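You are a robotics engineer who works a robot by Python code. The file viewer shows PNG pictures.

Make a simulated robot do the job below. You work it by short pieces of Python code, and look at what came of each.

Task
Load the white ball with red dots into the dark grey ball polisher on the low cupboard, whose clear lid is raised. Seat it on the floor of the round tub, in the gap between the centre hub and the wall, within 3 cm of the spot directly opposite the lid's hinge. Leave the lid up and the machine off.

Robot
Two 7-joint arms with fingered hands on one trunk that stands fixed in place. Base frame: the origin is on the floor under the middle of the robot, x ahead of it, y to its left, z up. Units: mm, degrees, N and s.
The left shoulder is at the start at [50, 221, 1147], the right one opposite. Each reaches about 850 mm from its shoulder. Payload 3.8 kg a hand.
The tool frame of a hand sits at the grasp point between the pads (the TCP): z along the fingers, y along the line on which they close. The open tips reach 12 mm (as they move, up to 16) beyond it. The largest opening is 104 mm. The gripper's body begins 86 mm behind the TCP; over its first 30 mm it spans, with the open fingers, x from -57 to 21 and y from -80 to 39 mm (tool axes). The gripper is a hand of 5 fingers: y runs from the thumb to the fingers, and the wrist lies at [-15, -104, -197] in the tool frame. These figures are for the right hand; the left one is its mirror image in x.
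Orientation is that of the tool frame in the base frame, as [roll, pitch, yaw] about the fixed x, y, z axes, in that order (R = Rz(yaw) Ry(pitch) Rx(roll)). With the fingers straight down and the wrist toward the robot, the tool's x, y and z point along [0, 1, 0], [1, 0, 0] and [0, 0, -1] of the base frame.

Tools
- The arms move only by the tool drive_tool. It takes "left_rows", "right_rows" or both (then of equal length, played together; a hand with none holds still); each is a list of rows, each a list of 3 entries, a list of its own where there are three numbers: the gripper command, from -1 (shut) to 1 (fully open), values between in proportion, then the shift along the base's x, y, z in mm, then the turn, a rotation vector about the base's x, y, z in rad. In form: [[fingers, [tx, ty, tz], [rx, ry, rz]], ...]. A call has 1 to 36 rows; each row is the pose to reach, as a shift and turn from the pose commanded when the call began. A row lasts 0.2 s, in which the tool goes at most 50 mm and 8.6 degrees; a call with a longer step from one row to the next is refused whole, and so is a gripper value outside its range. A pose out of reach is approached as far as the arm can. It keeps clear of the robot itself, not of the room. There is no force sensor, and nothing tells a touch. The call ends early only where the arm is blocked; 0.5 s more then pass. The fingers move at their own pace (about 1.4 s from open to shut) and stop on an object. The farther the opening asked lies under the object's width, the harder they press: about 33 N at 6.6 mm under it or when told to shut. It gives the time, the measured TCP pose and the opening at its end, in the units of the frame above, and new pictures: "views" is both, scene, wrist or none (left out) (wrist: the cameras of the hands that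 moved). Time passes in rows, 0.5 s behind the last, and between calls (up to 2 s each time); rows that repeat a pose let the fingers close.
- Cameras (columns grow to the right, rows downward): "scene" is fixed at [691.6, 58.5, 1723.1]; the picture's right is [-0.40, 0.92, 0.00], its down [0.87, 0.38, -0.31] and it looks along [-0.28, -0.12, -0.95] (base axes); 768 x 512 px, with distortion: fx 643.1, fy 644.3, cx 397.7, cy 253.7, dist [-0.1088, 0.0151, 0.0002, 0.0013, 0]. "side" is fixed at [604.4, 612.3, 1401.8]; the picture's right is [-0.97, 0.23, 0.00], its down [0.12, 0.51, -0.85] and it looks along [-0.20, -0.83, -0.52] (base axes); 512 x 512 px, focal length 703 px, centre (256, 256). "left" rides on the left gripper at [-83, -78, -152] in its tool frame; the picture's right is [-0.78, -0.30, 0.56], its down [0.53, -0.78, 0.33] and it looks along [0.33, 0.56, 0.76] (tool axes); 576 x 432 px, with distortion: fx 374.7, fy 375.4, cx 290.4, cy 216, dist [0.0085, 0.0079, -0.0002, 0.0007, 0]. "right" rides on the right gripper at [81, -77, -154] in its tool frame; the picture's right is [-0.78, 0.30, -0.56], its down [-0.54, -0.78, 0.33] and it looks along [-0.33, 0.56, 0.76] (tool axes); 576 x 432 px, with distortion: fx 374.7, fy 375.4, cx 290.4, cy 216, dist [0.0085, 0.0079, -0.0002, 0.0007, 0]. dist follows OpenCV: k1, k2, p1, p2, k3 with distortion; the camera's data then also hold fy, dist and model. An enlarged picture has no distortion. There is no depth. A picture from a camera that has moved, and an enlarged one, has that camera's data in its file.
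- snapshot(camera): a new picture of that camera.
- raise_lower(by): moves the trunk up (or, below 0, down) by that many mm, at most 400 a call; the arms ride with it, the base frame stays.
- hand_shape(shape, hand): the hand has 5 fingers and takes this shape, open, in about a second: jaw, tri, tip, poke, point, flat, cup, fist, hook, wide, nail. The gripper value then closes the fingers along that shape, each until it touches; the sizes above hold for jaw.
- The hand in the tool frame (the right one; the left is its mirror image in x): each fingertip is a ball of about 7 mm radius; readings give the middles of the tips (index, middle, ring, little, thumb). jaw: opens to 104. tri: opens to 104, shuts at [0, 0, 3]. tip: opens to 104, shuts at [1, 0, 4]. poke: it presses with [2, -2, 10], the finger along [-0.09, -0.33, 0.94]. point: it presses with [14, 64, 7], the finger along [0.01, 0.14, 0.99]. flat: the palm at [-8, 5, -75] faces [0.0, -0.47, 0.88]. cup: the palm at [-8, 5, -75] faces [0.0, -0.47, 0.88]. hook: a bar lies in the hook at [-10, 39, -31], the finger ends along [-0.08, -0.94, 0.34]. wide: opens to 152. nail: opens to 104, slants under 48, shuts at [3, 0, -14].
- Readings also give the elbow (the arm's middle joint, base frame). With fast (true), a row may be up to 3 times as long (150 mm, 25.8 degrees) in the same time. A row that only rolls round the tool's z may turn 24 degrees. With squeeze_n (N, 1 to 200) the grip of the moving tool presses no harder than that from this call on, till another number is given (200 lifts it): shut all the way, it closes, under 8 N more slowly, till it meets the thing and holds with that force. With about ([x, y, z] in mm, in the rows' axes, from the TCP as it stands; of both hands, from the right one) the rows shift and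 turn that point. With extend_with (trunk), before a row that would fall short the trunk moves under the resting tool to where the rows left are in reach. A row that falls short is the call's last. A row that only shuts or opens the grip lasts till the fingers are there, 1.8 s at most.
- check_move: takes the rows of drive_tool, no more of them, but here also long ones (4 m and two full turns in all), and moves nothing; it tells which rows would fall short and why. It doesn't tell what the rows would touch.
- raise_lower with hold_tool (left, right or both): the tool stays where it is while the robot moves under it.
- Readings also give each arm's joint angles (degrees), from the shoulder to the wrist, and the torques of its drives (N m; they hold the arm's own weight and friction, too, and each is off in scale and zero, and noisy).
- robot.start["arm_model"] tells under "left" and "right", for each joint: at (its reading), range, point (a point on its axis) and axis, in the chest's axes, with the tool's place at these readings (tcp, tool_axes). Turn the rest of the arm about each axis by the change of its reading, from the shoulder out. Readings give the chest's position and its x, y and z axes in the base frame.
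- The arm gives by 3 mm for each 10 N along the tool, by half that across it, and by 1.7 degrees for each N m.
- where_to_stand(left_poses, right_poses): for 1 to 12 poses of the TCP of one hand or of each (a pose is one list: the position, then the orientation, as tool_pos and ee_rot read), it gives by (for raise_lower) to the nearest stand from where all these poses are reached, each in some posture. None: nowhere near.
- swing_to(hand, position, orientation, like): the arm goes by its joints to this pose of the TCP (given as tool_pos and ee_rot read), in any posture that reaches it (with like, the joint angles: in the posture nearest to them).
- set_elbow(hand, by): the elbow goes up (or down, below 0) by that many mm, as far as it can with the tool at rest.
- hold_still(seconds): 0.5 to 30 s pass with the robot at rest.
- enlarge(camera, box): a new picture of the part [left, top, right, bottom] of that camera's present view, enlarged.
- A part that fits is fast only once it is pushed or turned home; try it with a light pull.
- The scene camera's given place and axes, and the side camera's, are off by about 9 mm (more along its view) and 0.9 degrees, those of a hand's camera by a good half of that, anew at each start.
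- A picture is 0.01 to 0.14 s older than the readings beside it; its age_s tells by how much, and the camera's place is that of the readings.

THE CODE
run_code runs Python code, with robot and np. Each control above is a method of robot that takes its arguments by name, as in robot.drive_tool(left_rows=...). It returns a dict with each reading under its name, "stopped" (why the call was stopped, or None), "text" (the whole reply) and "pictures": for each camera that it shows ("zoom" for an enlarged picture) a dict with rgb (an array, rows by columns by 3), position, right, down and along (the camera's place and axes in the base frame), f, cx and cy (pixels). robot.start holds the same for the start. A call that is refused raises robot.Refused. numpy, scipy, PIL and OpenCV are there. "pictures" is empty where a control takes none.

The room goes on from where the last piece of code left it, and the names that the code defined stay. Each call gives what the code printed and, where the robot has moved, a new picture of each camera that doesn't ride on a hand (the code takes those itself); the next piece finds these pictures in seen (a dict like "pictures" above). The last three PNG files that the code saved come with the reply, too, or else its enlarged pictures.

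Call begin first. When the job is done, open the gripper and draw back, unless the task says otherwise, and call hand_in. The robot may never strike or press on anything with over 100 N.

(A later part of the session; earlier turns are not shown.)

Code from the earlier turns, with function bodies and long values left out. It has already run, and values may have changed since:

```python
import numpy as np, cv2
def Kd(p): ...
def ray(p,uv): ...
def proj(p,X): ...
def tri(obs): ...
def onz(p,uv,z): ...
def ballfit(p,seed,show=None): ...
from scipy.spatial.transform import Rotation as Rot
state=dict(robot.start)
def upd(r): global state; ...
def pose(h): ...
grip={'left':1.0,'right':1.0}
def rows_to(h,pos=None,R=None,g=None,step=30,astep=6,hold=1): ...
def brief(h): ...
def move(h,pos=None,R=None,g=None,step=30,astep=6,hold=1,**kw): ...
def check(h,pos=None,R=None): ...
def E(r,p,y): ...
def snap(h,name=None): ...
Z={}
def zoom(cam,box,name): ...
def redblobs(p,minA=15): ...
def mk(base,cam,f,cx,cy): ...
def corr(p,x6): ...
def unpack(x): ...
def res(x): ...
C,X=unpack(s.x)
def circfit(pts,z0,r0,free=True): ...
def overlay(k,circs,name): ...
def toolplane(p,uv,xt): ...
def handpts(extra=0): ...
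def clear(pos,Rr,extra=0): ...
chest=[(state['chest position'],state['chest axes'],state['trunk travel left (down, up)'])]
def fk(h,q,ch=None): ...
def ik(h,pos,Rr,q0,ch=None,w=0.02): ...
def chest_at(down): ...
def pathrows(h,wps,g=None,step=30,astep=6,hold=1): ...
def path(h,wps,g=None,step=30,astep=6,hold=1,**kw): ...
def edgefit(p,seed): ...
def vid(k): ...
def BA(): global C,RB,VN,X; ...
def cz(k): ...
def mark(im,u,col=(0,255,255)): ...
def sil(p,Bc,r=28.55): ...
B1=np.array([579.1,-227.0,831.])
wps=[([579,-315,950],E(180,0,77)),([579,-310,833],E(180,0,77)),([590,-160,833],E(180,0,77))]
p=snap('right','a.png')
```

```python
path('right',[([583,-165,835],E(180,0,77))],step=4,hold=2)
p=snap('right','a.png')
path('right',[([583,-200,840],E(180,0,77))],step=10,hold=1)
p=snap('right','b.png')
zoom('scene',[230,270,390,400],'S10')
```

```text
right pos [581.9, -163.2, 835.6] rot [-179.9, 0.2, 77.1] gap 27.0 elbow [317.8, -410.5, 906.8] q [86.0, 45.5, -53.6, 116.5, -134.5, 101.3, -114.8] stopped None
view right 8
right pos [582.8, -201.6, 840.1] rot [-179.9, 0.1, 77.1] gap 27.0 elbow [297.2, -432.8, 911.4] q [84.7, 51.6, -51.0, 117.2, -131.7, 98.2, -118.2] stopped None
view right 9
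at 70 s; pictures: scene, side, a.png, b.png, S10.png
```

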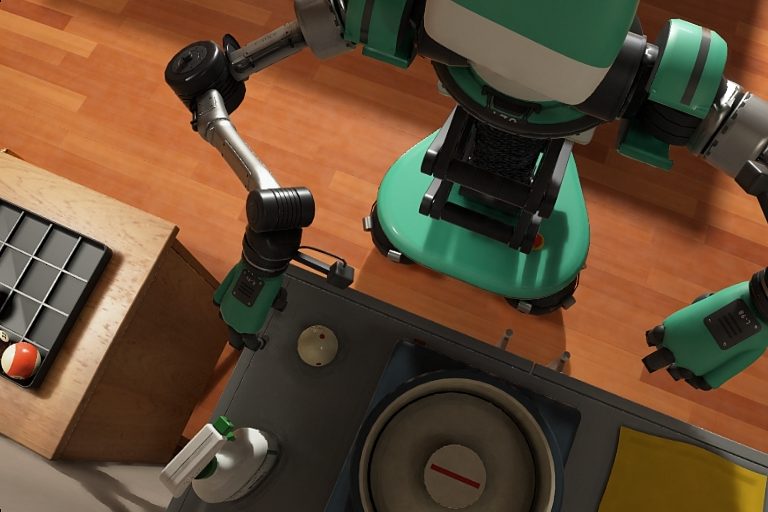

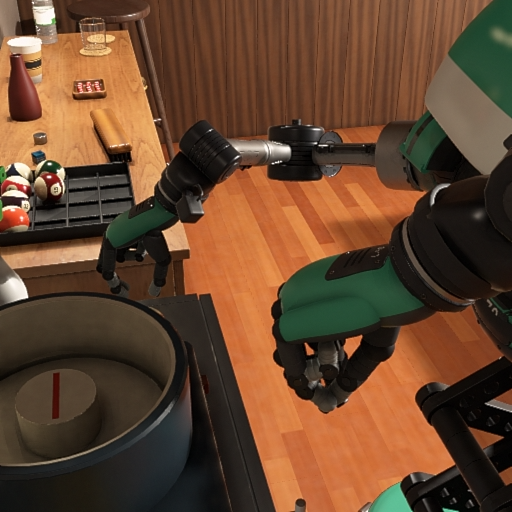

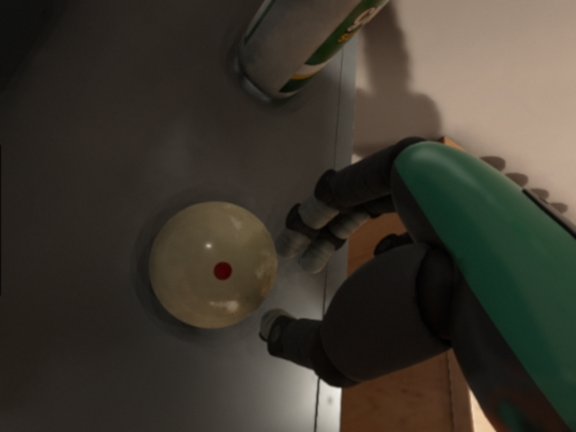

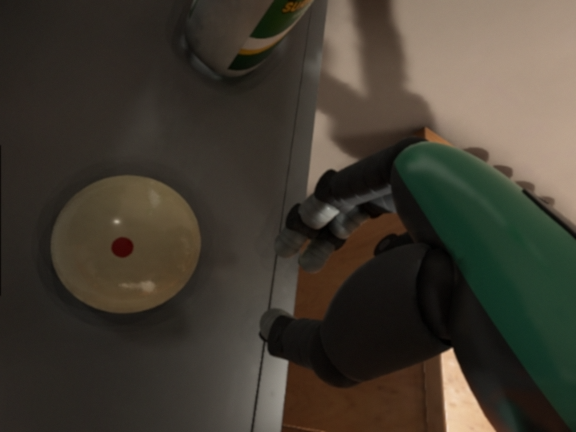

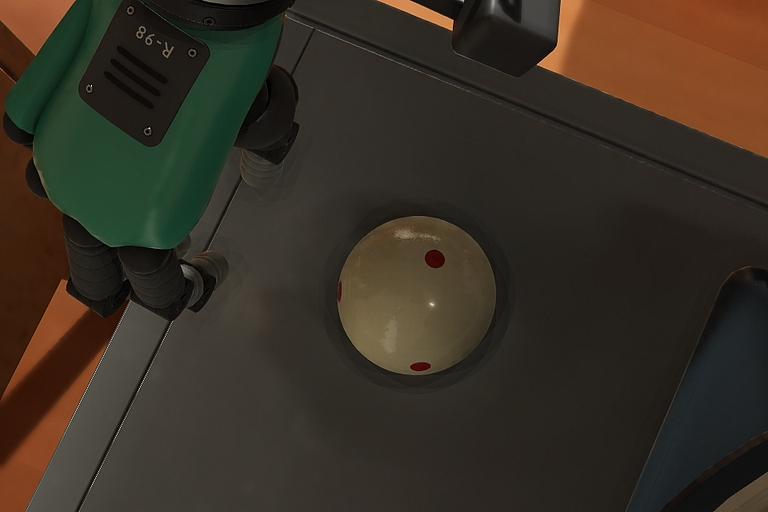

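```python
def ballat(p,seed,z=831.):
    c,al,n=edgefit(p,seed);a=p['position']+c*28.55/np.sin(al);b=p['position']+c*(z-p['position'][2])/c[2]
    print('n',n,'by size',a,'by z',b);return b
B2s=ballat(cz('S10'),(417,295,79))
def zoomball(cam,Bc,name,m=1.5):
    p0=robot.snapshot(camera=cam)['pictures'][cam];pc=corr(p0,C[cam]);s=sil(pc,Bc);lo=s.min(0);hi=s.max(0);c=(lo+hi)/2;h=(hi-lo).max()/2*m
    H,Wd=p0['rgb'].shape[:2]
    box=[int(max(0,c[0]-h)),int(max(0,c[1]-h)),int(min(Wd,c[0]+h)),int(min(H,c[1]+h))]
    zoom(cam,box,name);pz=corr(Z[name],C[cam]);s=sil(pz,Bc);lo=s.min(0);hi=s.max(0)
    return pz,(*((lo+hi)/2),(hi-lo).mean()/2)
pz,seed=zoomball('right',B2s,'Rb');B2r=ballat(pz,seed)
path('right',[([583,-290,860],E(180,0,85))],step=20)
path('right',[([560,-390,880],E(180,0,100))],step=20)
snap('right','b.png')
move('left',g=0.6)
path('left',[([470,150,1050],E(180,0,65)),([530,-90,1020],E(180,0,70)),([B2s[0],B2s[1],900],E(180,0,70))])
pz,seed=zoomball('left',B2s,'Lb');B2l=ballat(pz,seed)
```

```text
n 85 by size [ 584.45 -120.92  845.52] by z [ 582.7  -123.83  831.  ]
n 95 by size [ 582.35 -122.5   831.38] by z [ 582.49 -122.55  831.  ]
right pos [585.0, -289.3, 859.0] rot [179.7, 0.1, 84.6] gap 27.0 elbow [235.2, -482.1, 935.9] q [81.2, 66.8, -43.8, 115.2, -119.5, 85.8, -135.6] stopped None
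right pos [559.9, -390.3, 881.2] rot [-180.0, -0.1, 100.1] gap 27.0 elbow [159.2, -507.2, 978.6] q [75.5, 85.0, -37.2, 107.5, -94.5, 71.5, -168.5] stopped None
view right 10
left pos [468.1, 260.5, 1050.4] rot [179.7, 0.0, 50.3] gap 81.6 elbow [210.1, 493.0, 1022.7] q [123.8, 73.2, -56.7, 109.3, 109.5, -93.8, 4.7] stopped None
left pos [583.7, -124.4, 901.0] rot [180.0, -0.2, 69.7] gap 81.6 elbow [393.1, 235.8, 1054.0] q [125.1, 8.9, -86.7, 85.4, 72.3, -76.5, 59.2] stopped None
n 94 by size [ 583.41 -123.86  831.37] by z [ 583.56 -123.78  831.  ]
at 79 s; pictures: scene, side, Rb.png, b.png, Lb.png
```

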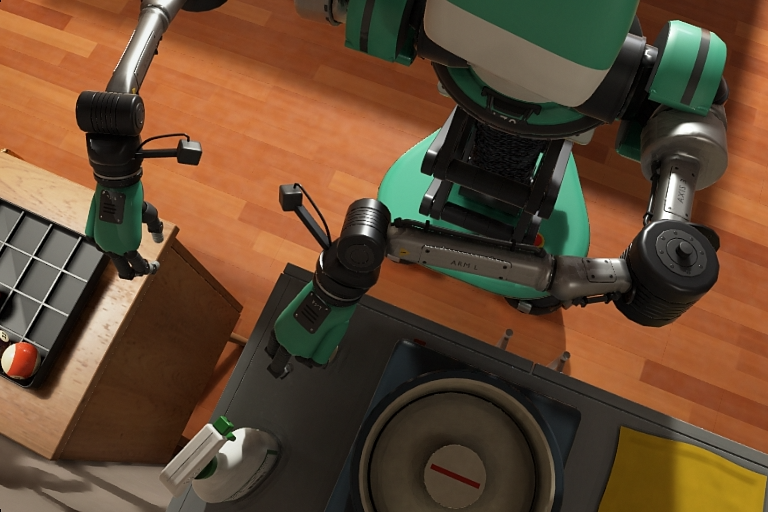

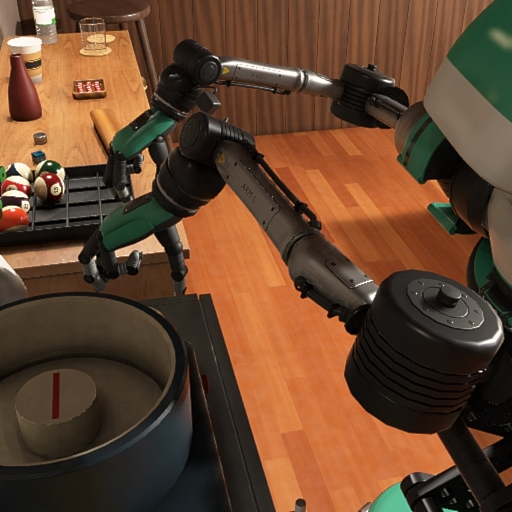

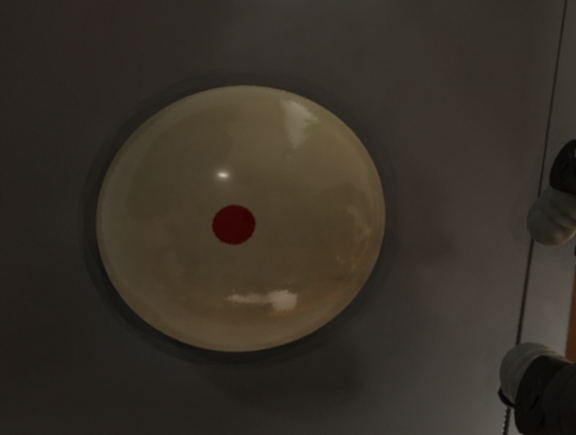

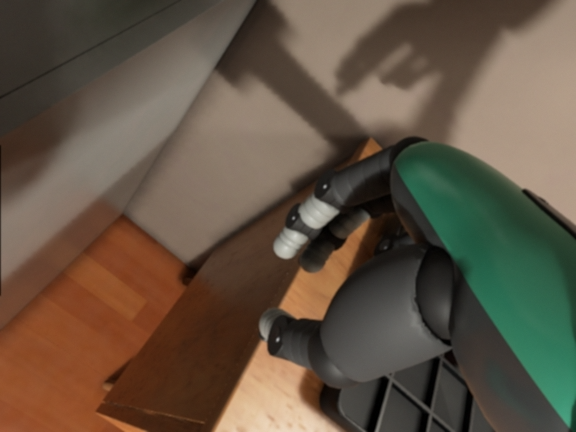

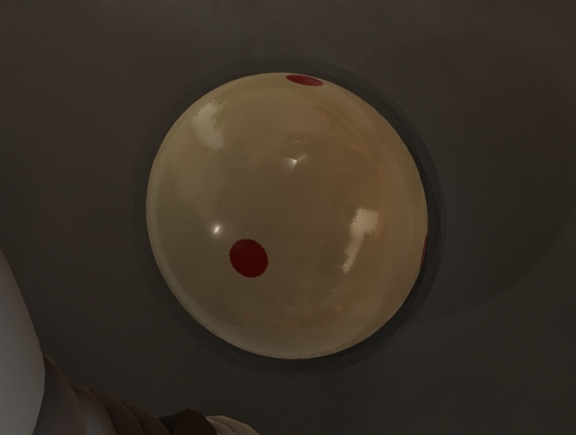

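```python
B2=np.array([583.2,-123.5,831.])
move('left',[B2[0],B2[1],834],E(180,0,70),step=12,hold=2)
move('left',[B2[0],B2[1],833],E(180,0,70),hold=2)
def edgefit2(p,seed,a0,a1):
    im=cv2.GaussianBlur(p['rgb'].astype(np.float32),(0,0),1.0);s=(im[...,0]+im[...,1]-2*im[...,2])/(im.sum(2)+30)
    cx,cy,r=seed;pts=[]
    for a in np.radians(np.linspace(a0,a1,100)):
        rr=np.arange(r*0.85,r*1.15,0.25);xs=cx+rr*np.cos(a);ys=cy+rr*np.sin(a)
        v=cv2.remap(s,xs[None].astype(np.float32),ys[None].astype(np.float32),cv2.INTER_LINEAR)[0]
        i=np.argmin(np.gradient(v));pts.append((xs[i],ys[i]))
    V=np.array([ray(p,q)[1] for q in pts]);rng=np.random.default_rng(0);best=None
    for it in range(400):
        n=np.linalg.lstsq(V[rng.choice(len(V),3,replace=False)],np.ones(3),rcond=None)[0];c=n/np.linalg.norm(n)
        if np.linalg.norm(n)<=1: continue
        k=abs(np.arccos(np.clip(V@c,-1,1))-np.arccos(1/np.linalg.norm(n)))<1.2/p['f']
        if best is None or k.sum()>best.sum(): best=k
    n=np.linalg.lstsq(V[best],np.ones(best.sum()),rcond=None)[0]
    return n/np.linalg.norm(n),np.arccos(1/np.linalg.norm(n)),best.sum()
bt=np.array([0,0,2.])
def inhand(name='ih'):
    global bt
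    tp,tR=pose('left')
    zoom('left',[215,190,415,410],name);pz=corr(Z[name],C['left'])
    s=sil(pz,tp+tR.apply(bt));lo=s.min(0);hi=s.max(0)
    c,al,n=edgefit2(pz,(*((lo+hi)/2),(hi-lo).mean()/2),-190,110)
    Bc=pz['position']+c*28.55/np.sin(al);bt_=tR.inv().apply(Bc-tp)
    if n>25: bt=bt_
    print('gap',state['left_finger_gap'],'n',n,'ball',Bc,'in tool',bt_,'tips',state['left_fingertips'])
    return Bc
inhand('i0')
for i,g in enumerate((0.3,0.18)):
    upd(robot.drive_tool(left_rows=[[g,[0,0,0],[0,0,0]]]*2,squeeze_n=5));grip['left']=g
    inhand(f'i{i+1}')
```

```text
left pos [582.4, -122.5, 833.0] rot [180.0, 0.0, 70.0] gap 81.6 elbow [397.5, 241.8, 1026.4] q [118.9, 10.0, -91.5, 89.1, 65.4, -72.2, 64.3] stopped None
left pos [584.4, -124.8, 832.1] rot [180.0, 0.0, 70.0] gap 81.6 elbow [396.9, 239.7, 1024.5] q [118.9, 9.8, -91.5, 88.8, 65.4, -72.1, 64.3] stopped None
gap 81.6 n 60 ball [ 583.4  -124.58  830.18] in tool [-0.14 -1.02  1.92] tips [[-8.6, 48.4, 4.5], [8.3, 49.3, 4.5], [25.8, -6.9, -56.2], [37.0, -9.8, -61.7], [0.4, -48.8, 2.6]]
gap 66.5 n 60 ball [ 585.35 -124.03  825.4 ] in tool [1.05 0.63 6.8 ] tips [[-8.9, 41.4, 3.5], [8.4, 40.8, 4.3], [25.3, -7.5, -55.5], [35.8, -9.1, -62.0], [-0.1, -41.1, 3.0]]
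gap 60.7 n 55 ball [ 584.26 -124.56  828.79] in tool [ 0.18 -0.21  3.41] tips [[-8.6, 38.6, 4.5], [9.2, 38.0, 4.4], [25.3, -7.5, -55.5], [35.9, -8.2, -61.6], [0.3, -38.2, 3.4]]
at 83 s; pictures: scene, side, i0.png, i1.png, i2.png
```

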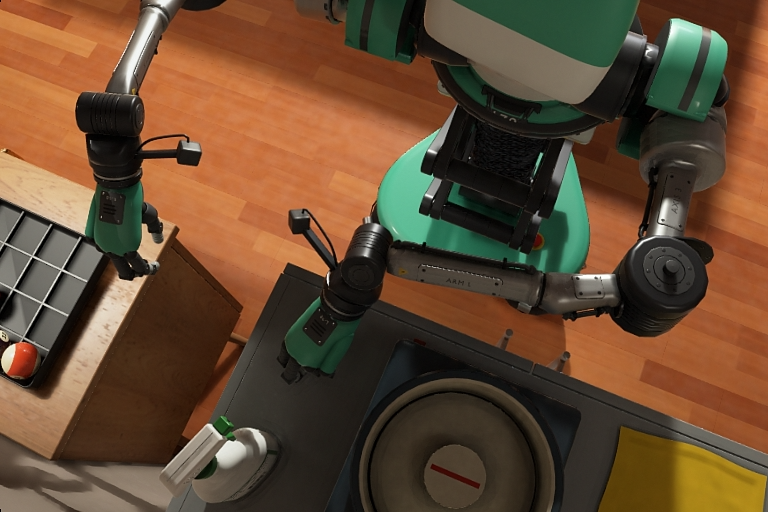

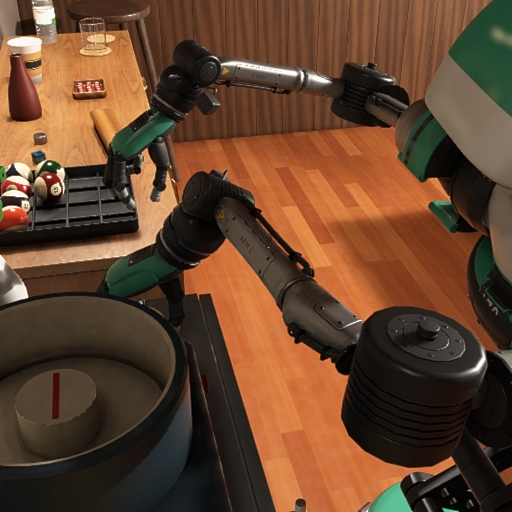

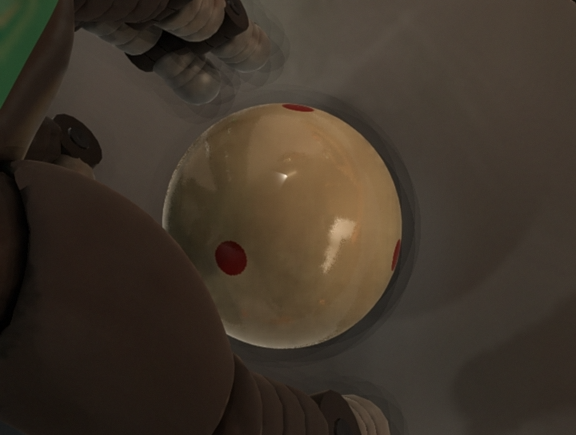

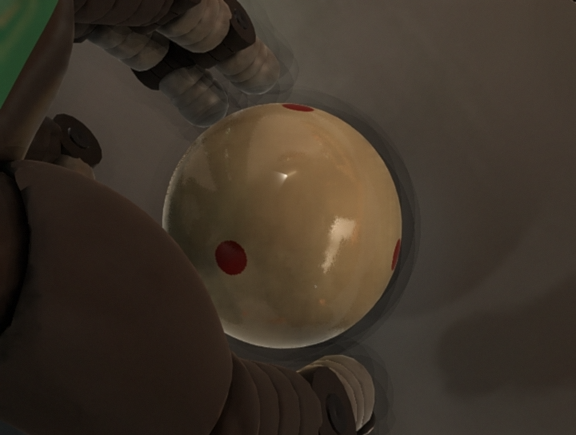

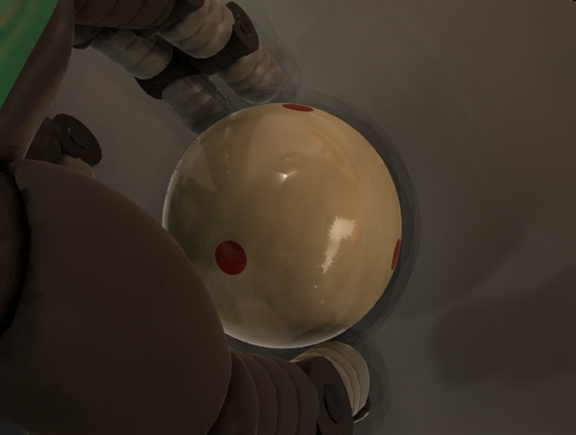

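```python
for i,g in enumerate((0.10,0.035)):
    upd(robot.drive_tool(left_rows=[[g,[0,0,0],[0,0,0]]]*3,squeeze_n=5));grip['left']=g
    inhand(f'i{i+1}');print(state['text'][:0],state['t'])
    if abs(bt[0])>4: break
```

```text
gap 56.4 n 55 ball [ 587.63 -123.26  825.91] in tool [2.55 2.51 6.29] tips [[-8.5, 35.3, 4.4], [9.4, 36.4, 4.6], [25.1, -7.2, -56.0], [35.9, -8.2, -61.6], [-0.7, -35.9, 3.1]]
 84.1
gap 54.6 n 53 ball [ 585.93 -123.54  826.24] in tool [1.7  1.01 5.96] tips [[-8.7, 33.7, 3.8], [9.0, 33.6, 3.7], [25.3, -7.2, -55.0], [36.7, -8.7, -62.1], [-0.7, -35.9, 3.1]]
 85.1
at 85 s; pictures: scene, side, i1.png, i2.png
```

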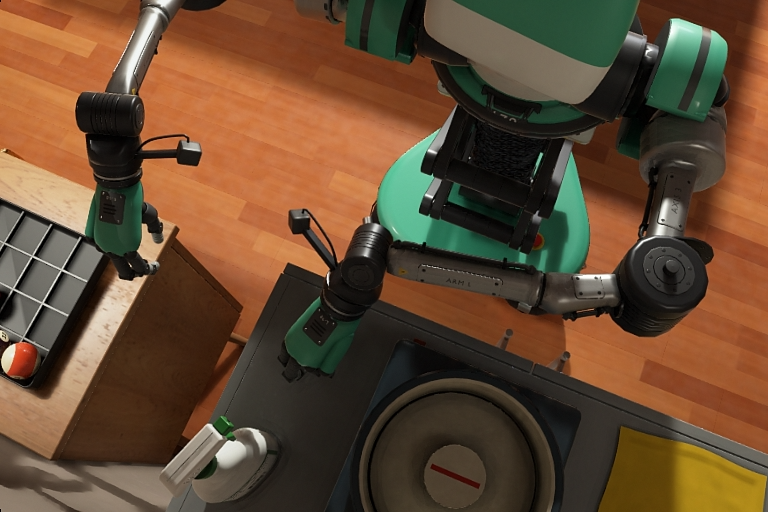

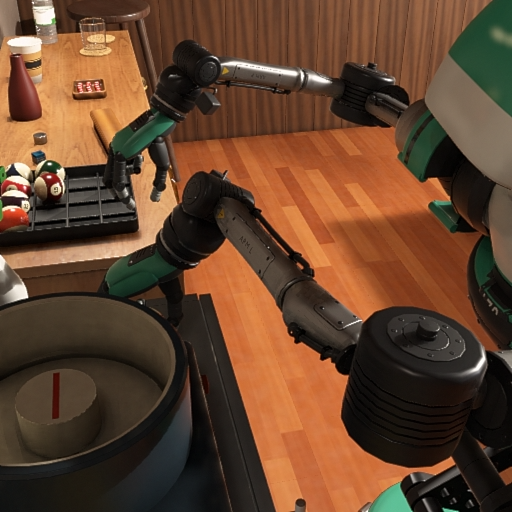

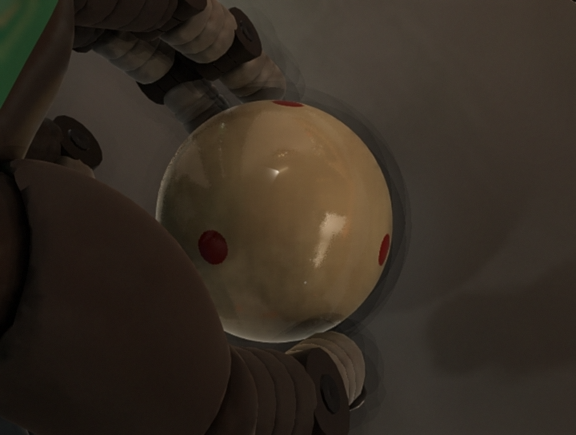

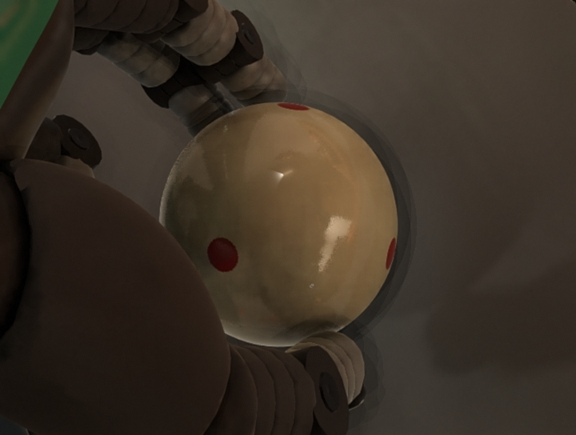

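```python
def dotpos(name): return [ (a,b) for a,b,_,_ in redblobs(Z[name],200)]
print(dotpos('i2'))
g=-0.03
upd(robot.drive_tool(left_rows=[[g,[0,0,0],[0,0,0]]]*3,squeeze_n=5));grip['left']=g
inhand('i1');print(dotpos('i1'))
upd(robot.hold_still(seconds=3))
inhand('i2');print(dotpos('i2'))
```

```text
[]
gap 52.0 n 57 ball [ 586.02 -124.19  825.68] in tool [1.13 1.31 6.62] tips [[-8.1, 32.7, 4.0], [9.1, 32.8, 4.0], [24.9, -7.2, -62.2], [35.6, -8.2, -66.7], [0.1, -34.3, 2.9]]
[(369, array([231.1, 256. ]))]
gap 52.0 n 56 ball [ 584.16 -124.76  830.15] in tool [-0.05 -0.24  2.15] tips [[-8.1, 32.7, 4.0], [9.1, 32.8, 4.0], [24.9, -6.1, -64.0], [36.8, -5.8, -69.4], [0.1, -34.3, 2.9]]
[]
at 90 s; pictures: scene, side, i1.png, i2.png
```

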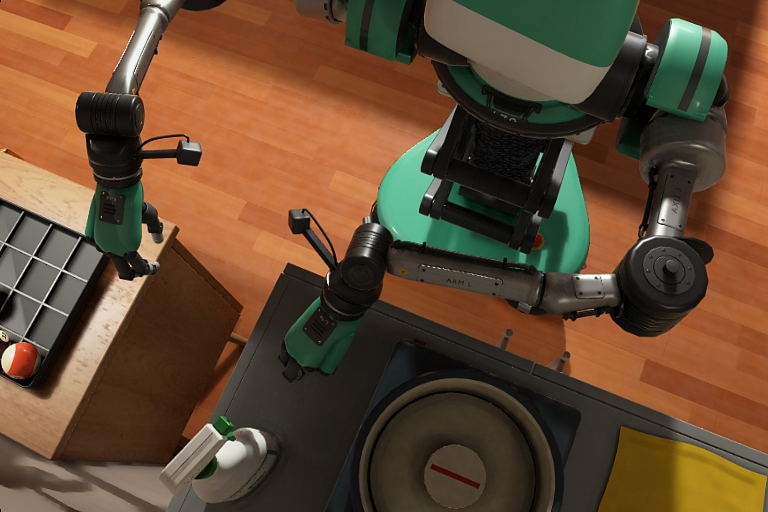

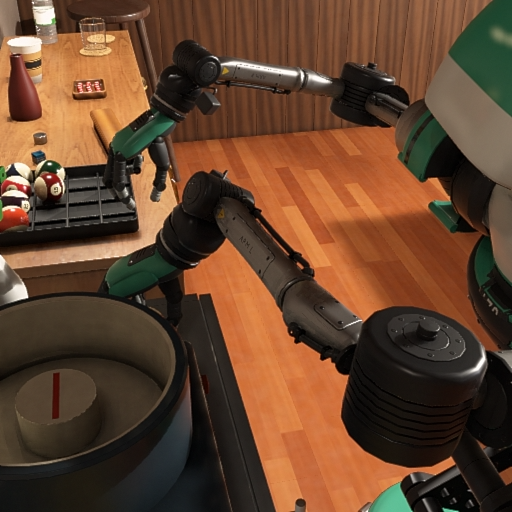

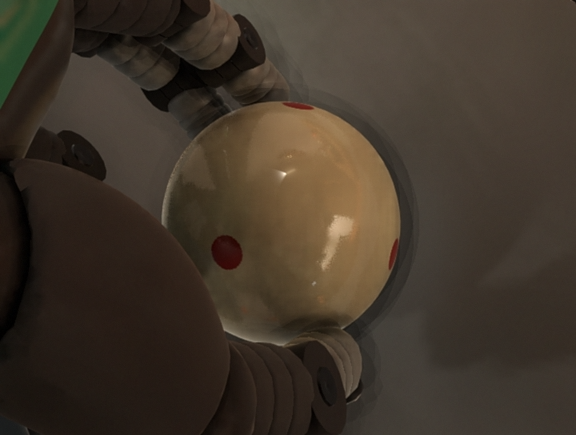

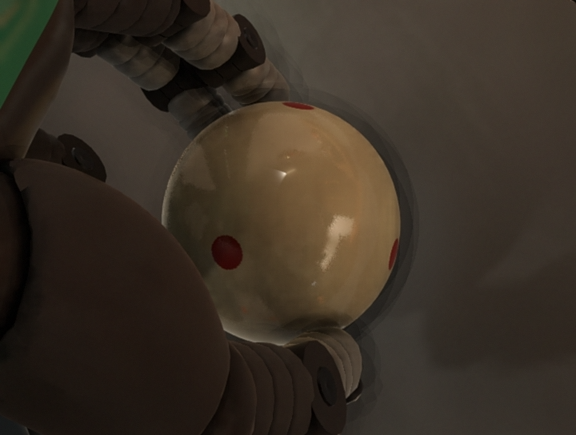

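```python
rows=[[grip['left'],[0,0,z],[0,0,0]] for z in (2,5,8,12,12)]
upd(robot.drive_tool(left_rows=rows));brief('left')
inhand('i1')
upd(robot.hold_still(seconds=5))
inhand('i2')
```

```text
left pos [582.8, -123.5, 845.0] rot [180.0, 0.0, 70.0] gap 49.0 elbow [398.6, 240.5, 1030.4] q [119.7, 9.8, -90.3, 88.5, 66.4, -73.1, 63.4] stopped None
gap 49.0 n 14 ball [ 582.21 -125.48  846.03] in tool [-2.06  0.12 -1.03] tips [[-7.9, 31.8, 3.1], [9.1, 31.2, 4.4], [25.2, -7.3, -58.5], [37.3, -7.8, -63.8], [0.3, -33.2, 3.2]]
gap 49.8 n 17 ball [ 583.81 -122.82  844.9 ] in tool [ 0.99  0.71 -0.  ] tips [[-7.9, 31.8, 3.1], [9.1, 31.2, 4.4], [25.4, -6.5, -55.9], [35.7, -9.1, -62.5], [0.3, -33.2, 3.2]]
at 97 s; pictures: scene, side, i1.png, i2.png
```

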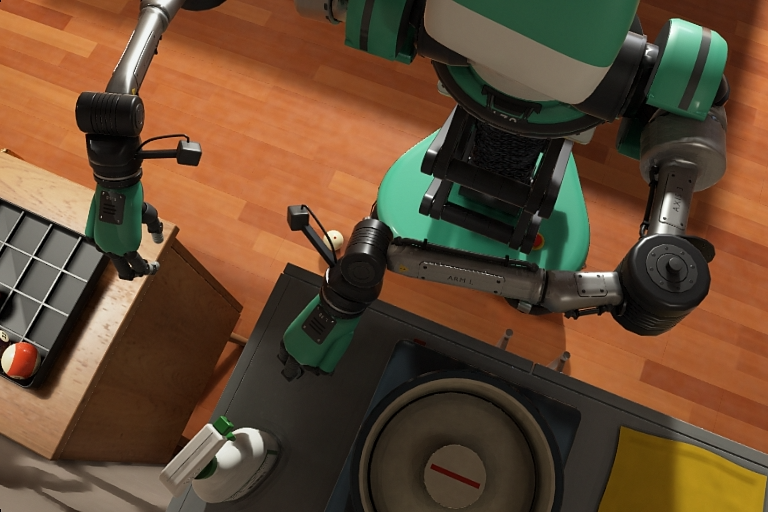

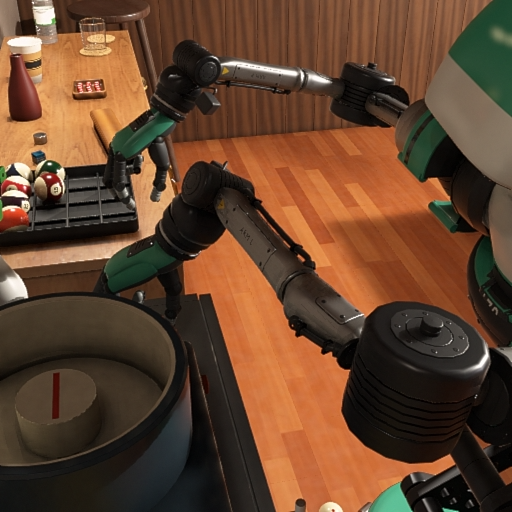

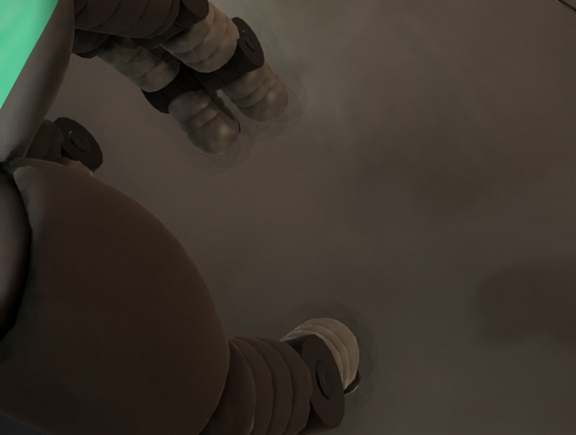

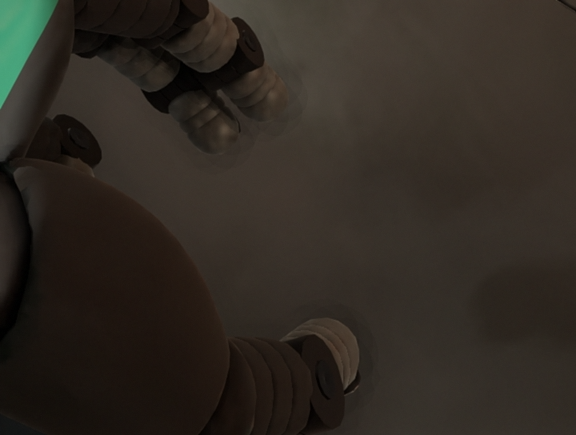

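```python
Sc=corr(seen['scene'],C['scene']);Dc=corr(seen['side'],C['side'])
print(tri([(Sc,(334,240)),(Dc,(331,512))]),onz(Sc,(334,240),28.6))
zoom('scene',[280,190,420,310],'F1')
zoom('side',[270,432,420,512],'F2')
print(state['trunk travel left (down, up)'],state['chest position'])
```

```text
(array([ 206.66, -359.58,   62.94]), [1.0, 1.0]) [ 195.6 -368.2   28.6]
[-85.0, 371.0] [72.1, -0.2, 997.6]
at 97 s; pictures: F1.png, F2.png
```

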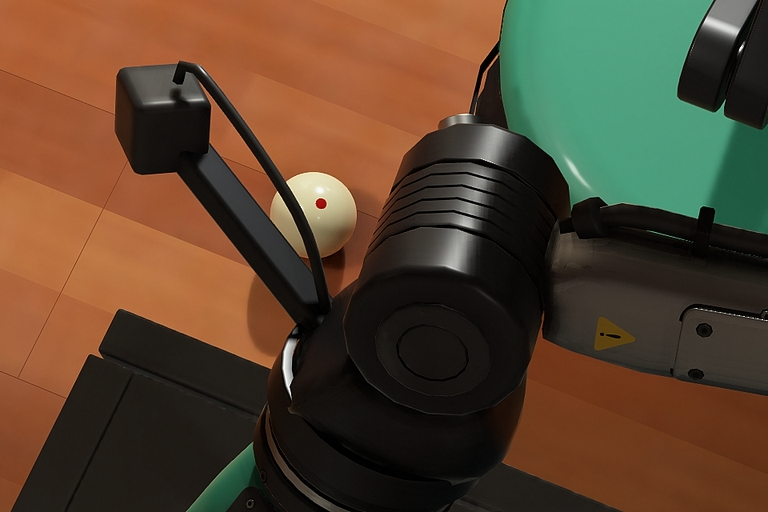

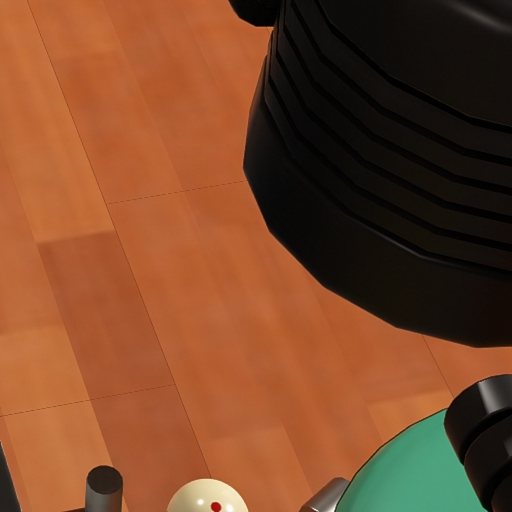

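```python
ch=chest_at(225);print(ch)
for q4 in (2,5,10,15,20,30):
    p_,R_,pts=fk('right',[0,0,0,q4,0,0,0],ch);print(q4,np.linalg.norm(pts[5]-pts[1]),pts[1],p_,np.linalg.norm(p_-pts[1]))
p_,R_,pts=fk('right',[0,0,0,2,0,0,0],ch);print(R_,pts)
for z in (30,50,70,90,120,160):
    sh=pts[1];t=np.array([196,-368,z]);d=(t-sh)/np.linalg.norm(t-sh)
    o=[]
    for yaw in (0,90,180,270):
        R0=E(180,0,yaw);w=R0.apply(np.array([15,104,197.]));w/=np.linalg.norm(w)
        ax=np.cross(w,d);Rr=Rot.from_rotvec(ax/np.linalg.norm(ax)*np.arccos(w@d))*R0
        o.append(robot.where_to_stand(right_poses=[list(t)+list(Rr.as_euler('xyz',degrees=True))])['by'])
    print(z,np.linalg.norm(t-sh),o)
```

```text
([np.float64(116.6602040816327), 0, np.float64(896.348979591839)], [[np.float64(0.8646991774573678), 0, np.float64(-0.502290088001497)], [0, 1, 0], [np.float64(0.502290088001497), 0, np.float64(0.8646991774573678)]])
2 620.832541778503 [ 151.09 -221.1   876.58] [-285.81 -206.11  156.32] 842.5446336433649
5 621.8889115451506 [ 151.09 -221.1   876.58] [-261.68 -206.11  140.41] 844.1285179278284
10 622.7053029734897 [ 151.09 -221.1   876.58] [-219.71 -206.11  116.76] 845.603880392229
15 622.3402498517653 [ 151.09 -221.1   876.58] [-175.84 -206.11   96.86] 845.6208727143277
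20 620.7944539733778 [ 151.09 -221.1   876.58] [-130.41 -206.11   80.86] 844.1794534185174
30 614.1747865309675 [ 151.09 -221.1   876.58] [ -36.23 -206.11   61.01] 836.9390335431568
[[ 0.    0.42 -0.91]
 [ 1.   -0.    0.  ]
 [ 0.   -0.91 -0.42]] [array([ 151.09, -152.1 ,  876.58]), array([ 151.09, -221.1 ,  876.58]), array([ 107.13, -221.17,  800.81]), array([  30.12, -221.17,  609.19]), array([ -45.43, -221.1 ,  530.63]), array([-150.63, -221.05,  334.  ]), array([-176.66, -221.06,  285.53])]
30 860.4045459772417 [None, None, None, None]
50 840.7334551574337 [None, None, None, None]
70 821.0782560168121 [None, None, None, None]
90 801.4401177794027 [None, None, None, None]
120 772.017747341499 [None, None, None, None]
160 732.8607793950697 [None, None, None, None]
at 97 s; pictures: scene, side
```

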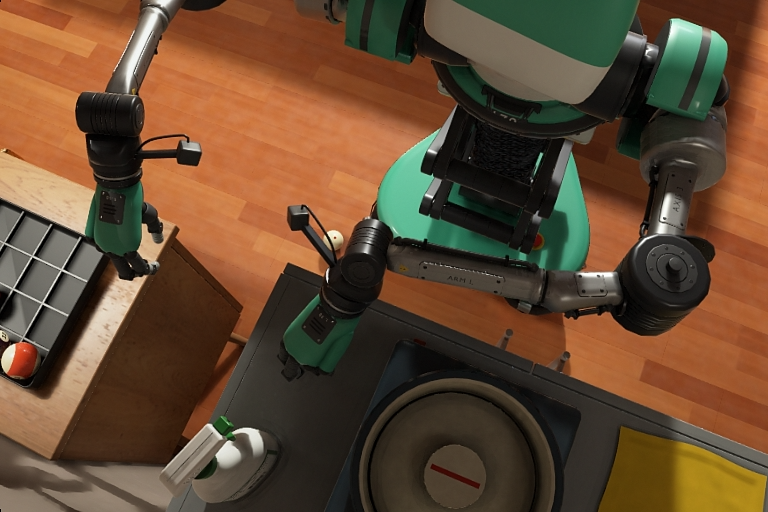

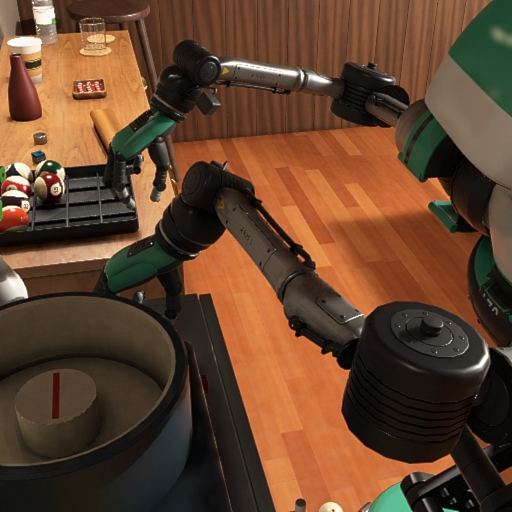

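```python
path('left',[([583,-123,900],E(180,0,70)),([530,-70,1020],E(180,0,70)),([460,150,1040],E(180,0,65)),([400,330,1000],E(180,0,55))])
path('right',[([480,-370,900],E(180,0,80))])
r=upd(robot.raise_lower(by=-85,hold_tool='both'));print(r['text'])
chest.append((state['chest position'],state['chest axes'],state['trunk travel left (down, up)']))
```

```text
left pos [401.2, 330.2, 1000.7] rot [179.7, 0.1, 55.2] gap 49.8 elbow [92.8, 512.5, 991.1] q [123.5, 98.1, -59.4, 121.8, 116.7, -89.5, -2.5] stopped None
right pos [481.4, -371.0, 901.3] rot [-179.9, 0.1, 80.4] gap 27.0 elbow [90.3, -510.1, 1023.3] q [76.6, 101.7, -36.0, 128.2, -96.3, 73.7, -137.9] stopped None
t: 105.5
left_tool_pos: [401.0, 330.6, 1001.2]
left_ee_rot: [179.7, 0.2, 55.4]
left_finger_gap: 49.8
left_shape: tri
left_fingertips: [[-7.9, 31.8, 3.1], [9.1, 31.2, 4.4], [25.4, -6.5, -55.9], [35.7, -9.1, -62.5], [0.3, -33.2, 3.2]]
left_joint angles: [138.8, 82.7, -43.1, 108.8, 118.9, -110.9, 8.1]
left_joint torques: [4.9, -3.3, 4.13, -1.6, -0.2, 1.0, -0.18]
left_elbow: [200.1, 510.1, 912.9]
right_tool_pos: [480.9, -371.3, 901.5]
right_ee_rot: [-179.9, 0.1, 80.4]
right_finger_gap: 27.0
right_shape: tri
right_fingertips: [[9.6, 18.2, 4.6], [-9.3, 20.1, 2.6], [-25.5, -7.7, -54.6], [-35.7, -7.5, -60.7], [0.0, -20.2, 2.9]]
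right_joint angles: [91.1, 94.8, -17.4, 122.7, -87.6, 96.3, -141.6]
right_joint torques: [4.67, 4.31, 5.21, -1.42, -0.32, -0.62, -0.11]
right_elbow: [150.9, -513.0, 906.1]
trunk travel left (down, up): [0.0, 456.0]
chest position: [117.0, 0.4, 892.4]
chest axes: [[0.8618, 0.0, -0.5073], [0.0, 1.0, 0.0], [0.5073, 0.0, 0.8618]]
at 105 s; pictures: scene, side
```

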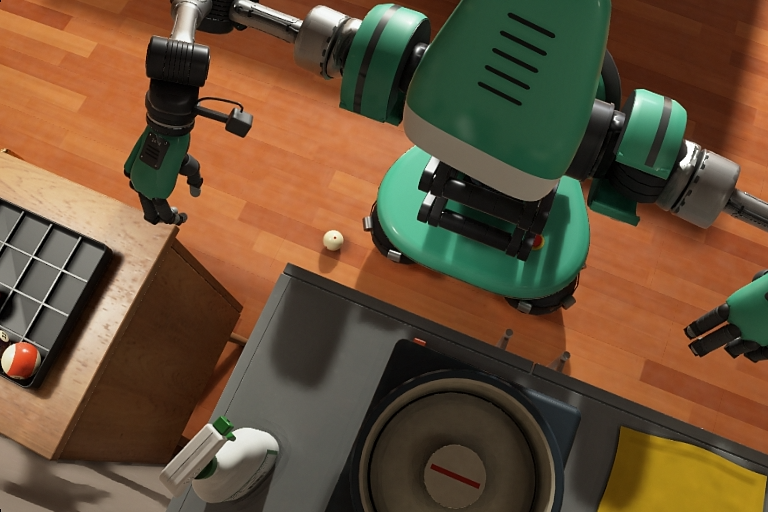

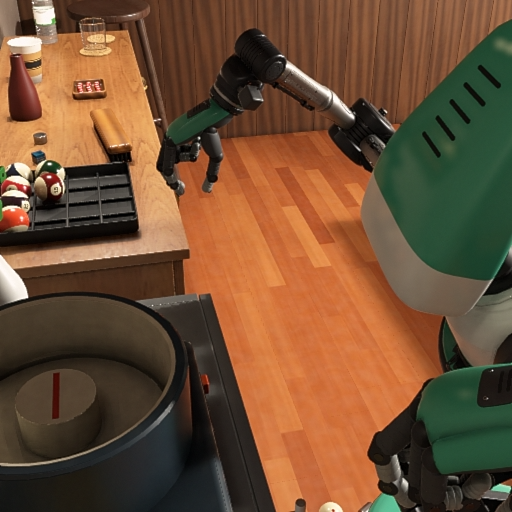

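```python
pz=zoom('scene',[300,180,460,300],'F3');pz=cz('F3')
s=sil(pz,np.array([196,-368,28.6]));lo=s.min(0);hi=s.max(0);print((lo+hi)/2,hi-lo)
Sc=corr(seen['scene'],C['scene'])
for z in (0,60,120,180): print(z,[onz(Sc,uv,z)[:2] for uv in((366,222),(395,260),(378,205),(415,148),(470,285),(525,310),(590,240))])
sh=fk('right',state['right_joint angles'])[2][1];print('shoulder',sh)
def alignR(t,yaw,wv=(15,104,197.)):
    d=(np.array(t)-sh);d/=np.linalg.norm(d);R0=E(180,0,yaw);w=R0.apply(np.array(wv,float));w/=np.linalg.norm(w)
    ax=np.cross(w,d);return Rot.from_rotvec(ax/np.linalg.norm(ax)*np.arccos(w@d))*R0
t=np.array([196,-368,30.]);Rr=alignR(t,90);print(Rr.as_euler('xyz',degrees=True))
wps=[([330,-400,700],E(180,0,80)),([260,-400,450],Rr)]+[([196,-368,z],Rr) for z in (300,250,200,160,130,100,80,60,45,30)]
rows=pathrows('right',wps,step=400,astep=60,hold=0);print(len(rows))
print(robot.check_move(right_rows=rows)['text'])
```

```text
[188.56 256.84] [86.72 86.29]
0 [array([ 101.48, -312.65]), array([ 175.74, -190.4 ]), array([  39.34, -301.66]), array([-174.43, -272.49]), array([163.11,  31.47]), array([171.98, 197.5 ]), array([-94.62, 303.76])]
60 [array([ 121.95, -299.85]), array([ 193.63, -181.85]), array([  61.97, -289.25]), array([-144.38, -261.1 ]), array([181.44,  32.31]), array([190.  , 192.58]), array([-67.34, 295.15])]
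120 [array([ 142.42, -287.06]), array([ 211.52, -173.3 ]), array([  84.6 , -276.84]), array([-114.33, -249.7 ]), array([199.77,  33.15]), array([208.02, 187.65]), array([-40.06, 286.53])]
180 [array([ 162.89, -274.27]), array([ 229.41, -164.75]), array([ 107.23, -264.43]), array([ -84.28, -238.3 ]), array([218.1,  34. ]), array([226.05, 182.73]), array([-12.78, 277.92])]
shoulder [ 151.31 -220.7   872.43]
[-155.53   13.66   87.88]
12
right hand would fall short: row 1, 2, 3, 4, 5, 6, 7, 8, 9, 10, 11, 12 (row 1: joint 4 at its end (1 is at the shoulder); short by 123.0 mm and 0.0 degrees; no clear posture reaches the last pose from here; with extend_with the robot looks for a place from which the rows are in reach)
right fingertips at the last pose, as now bent (base frame): [[211.0, -362.0, 17.0], [212.0, -380.0, 22.0], [211.0, -380.0, 87.0], [213.0, -389.0, 96.0], [175.0, -365.0, 36.0]]
at 105 s; pictures: scene, side, F3.png
```

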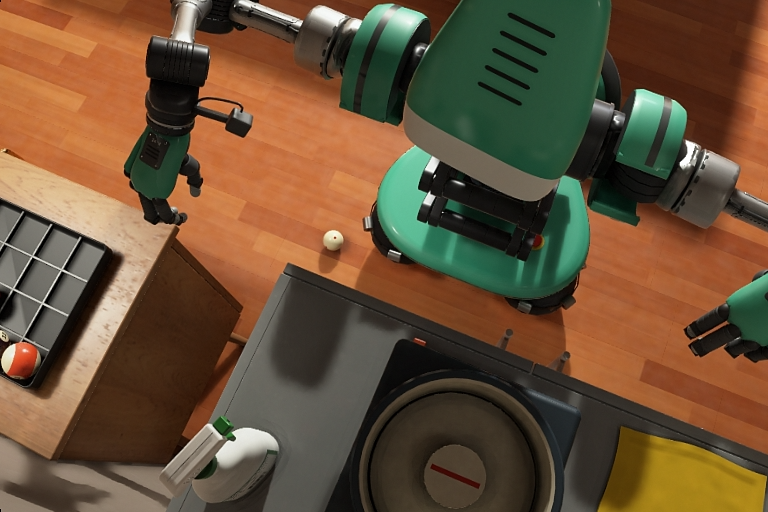

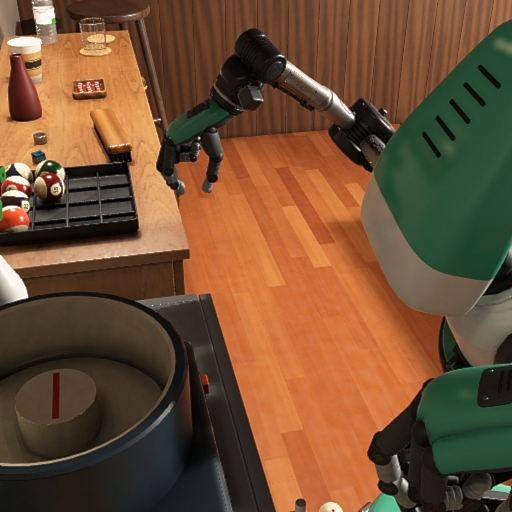

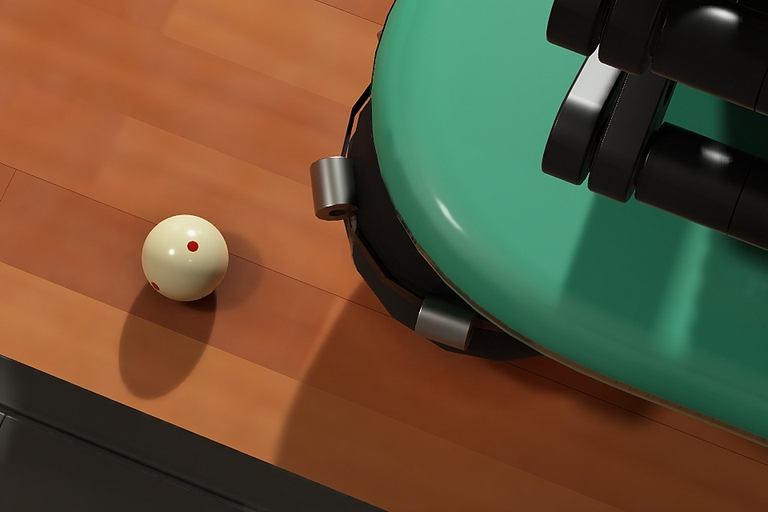

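```python
Bf=np.array([196,-369.5,28.6])
for yaw in (90,130,170):
    Rr=alignR(Bf,yaw)
    wps=[([400,-520,880],E(180,0,70)),([350,-620,760],E(-165,20,70)),([290,-600,560],E(-160,25,75)),([240,-480,380],E(-155,20,85))]+[([200,-380,z],Rr) for z in (250,200,160,130,100,80,60,50,40,30)]
    rows=pathrows('right',wps,step=400,astep=100,hold=0);print(len(rows))
    print(robot.check_move(right_rows=rows)['text'])
```

```text
14
right hand would fall short: row 5, 6, 7, 8, 9, 10, 11, 12, 13, 14 (row 5: joint 3, 5 at its end (1 is at the shoulder); short by 170.0 mm and 7.0 degrees; no clear posture reaches the last pose from here; with extend_with the robot looks for a place from which the rows are in reach)
right fingertips at the last pose, as now bent (base frame): [[215.0, -374.0, 17.0], [216.0, -392.0, 22.0], [215.0, -392.0, 88.0], [217.0, -401.0, 96.0], [179.0, -377.0, 36.0]]
14
right hand would fall short: row 5, 6, 7, 8, 9, 10, 11, 12, 13, 14 (row 5: joint 3, 5 at its end (1 is at the shoulder); short by 170.0 mm and 44.0 degrees; no clear posture reaches the last pose from here; with extend_with the robot looks for a place from which the rows are in reach)
right fingertips at the last pose, as now bent (base frame): [[207.0, -366.0, 15.0], [219.0, -379.0, 20.0], [225.0, -375.0, 85.0], [233.0, -381.0, 93.0], [183.0, -390.0, 38.0]]
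14
right hand would fall short: row 5, 6, 7, 8, 9, 10, 11, 12, 13, 14 (row 5: joint 3, 5 at its end (1 is at the shoulder); short by 170.0 mm and 85.0 degrees; no clear posture reaches the last pose from here; with extend_with the robot looks for a place from which the rows are in reach)
right fingertips at the last pose, as now bent (base frame): [[195.0, -366.0, 14.0], [213.0, -367.0, 17.0], [221.0, -355.0, 81.0], [232.0, -354.0, 88.0], [195.0, -398.0, 40.0]]
at 105 s; pictures: scene, side
```

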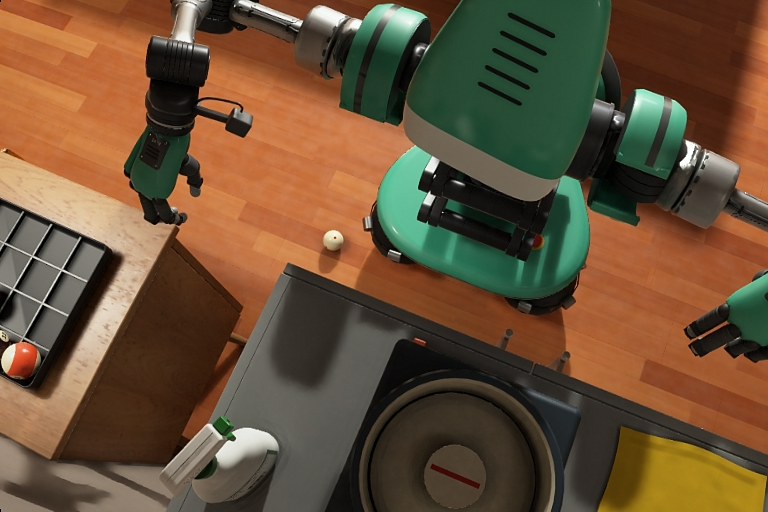

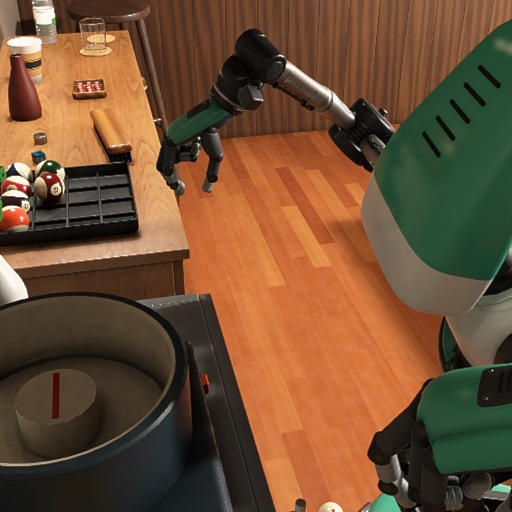

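```python
for z in (450,400,350,300,250,200,150,100):
    o=[]
    for xy in ((200,-380),(300,-400),(150,-480)):
      for yaw in (90,180):
        t=np.array([*xy,z]);Rr=alignR(t,yaw)
        o.append(robot.where_to_stand(right_poses=[list(map(float,t))+list(Rr.as_euler('xyz',degrees=True))])['by'])
    print(z,o)
for z in (380,250,150,80,45):
    t=np.array([200,-380,z]);Rr=alignR(Bf,90)
    for q0 in ([0,30,0,60,0,0,0],[0,30,0,60,-90,30,-90],[0,30,0,60,90,-30,90]):
        q,e=ik('right',t,Rr,np.array(q0,float));print(z,q.round(0),round(e,1),fk('right',q)[2][3].round(0))
```

```text
450 [100.0, 100.0, 0.0, 0.0, 0.0, 0.0]
400 [0.0, 0.0, 0.0, 0.0, 0.0, 0.0]
350 [0.0, 0.0, 0.0, 0.0, 0.0, 0.0]
300 [0.0, 0.0, 0.0, 0.0, 0.0, 0.0]
250 [0.0, 0.0, 0.0, 0.0, 0.0, 0.0]
200 [0.0, 0.0, 0.0, 0.0, 0.0, 0.0]
150 [0.0, 0.0, 0.0, 0.0, 0.0, 0.0]
100 [0.0, 0.0, 0.0, 0.0, 0.0, 0.0]
380 [-37.   8.  22. 134.  12. -56.  -4.] 0.0 [-104. -273.  737.]
380 [ 108.  111. -147.  133. -164.   46. -121.] 24.9 [  59. -499.  867.]
380 [-57.  56.  18. 134.   2. -50.  54.] 0.0 [  -2. -468.  837.]
250 [-24.  19.   8. 106.   2. -42.  12.] 0.0 [ -56. -321.  690.]
250 [ -25.   26.    8.  104. -164.   40. -172.] 22.4 [ -47. -352.  701.]
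250 [-15.  61. -28. 106.  -7. -44.  69.] 0.0 [  59. -468.  745.]
150 [ -9.  20.  -2.  79.  -5. -29.  21.] 0.0 [   2. -321.  641.]
150 [  -8.   26.   -4.   76. -164.   27. -172.] 25.6 [  12. -347.  647.]
150 [ -0.  42. -33.  79. -12. -33.  61.] 0.0 [  56. -405.  665.]
80 [  7.  16.  -5.  51. -14. -16.  25.] 0.0 [  66. -297.  602.]
80 [  10.   22.  -14.   47. -164.   13. -172.] 22.7 [  81. -325.  607.]
80 [ 11.  28. -33.  51. -21. -20.  62.] 0.0 [  88. -344.  614.]
45 [ 23.   9.  10.  21. -58.  -2.  51.] 0.0 [ 142. -274.  584.]
45 [  33.   13.  -22.    2. -164.   -7. -172.] 10.3 [ 192. -275.  587.]
45 [ 25.  18. -35.  21. -58.  -9.  96.] 0.0 [ 147. -294.  588.]
at 105 s; pictures: scene, side
```

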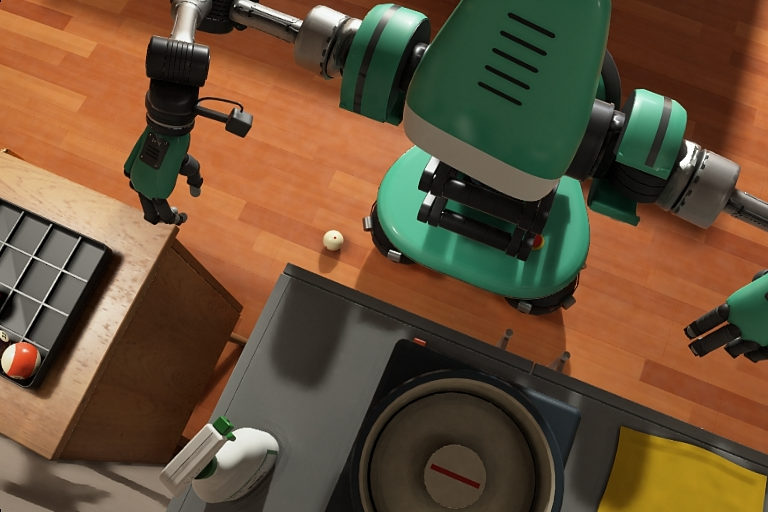

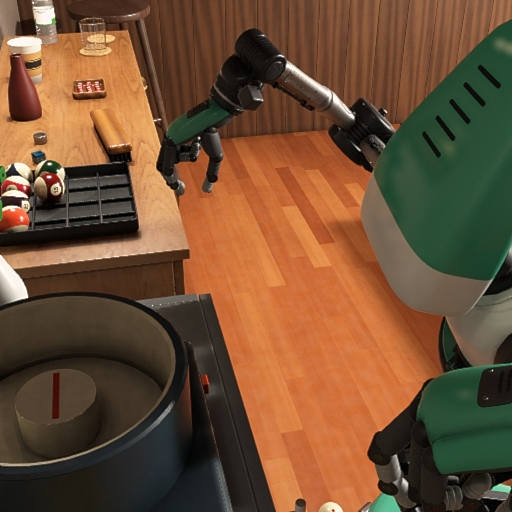

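```python
def wts(t,Rr,h='right'):
    return robot.where_to_stand(**{h+'_poses':[list(map(float,t))+list(map(float,Rr.as_euler('xyz',degrees=True)))]})['by']
for xy in ((196,-369),(210,-320),(225,-270),(240,-221)):
    for yaw in (0,90,180):
        o=[]
        for z in (90,70,60,50,45,40,35,30):
            t=np.array([*xy,z]);o.append((z,round(np.linalg.norm(t-sh)),wts(t,alignR(t,yaw)) is not None))
        print(xy,yaw,[(a,b) for a,b,c in o if c][-1:])
```

```text
(196, -369) 0 [(70, 817)]
(196, -369) 90 [(70, 817)]
(196, -369) 180 [(70, 817)]
(210, -320) 0 [(70, 811)]
(210, -320) 90 [(70, 811)]
(210, -320) 180 [(70, 811)]
(225, -270) 0 [(60, 817)]
(225, -270) 90 [(60, 817)]
(225, -270) 180 []
(240, -221) 0 []
(240, -221) 90 []
(240, -221) 180 []
at 105 s; pictures: scene, side
```

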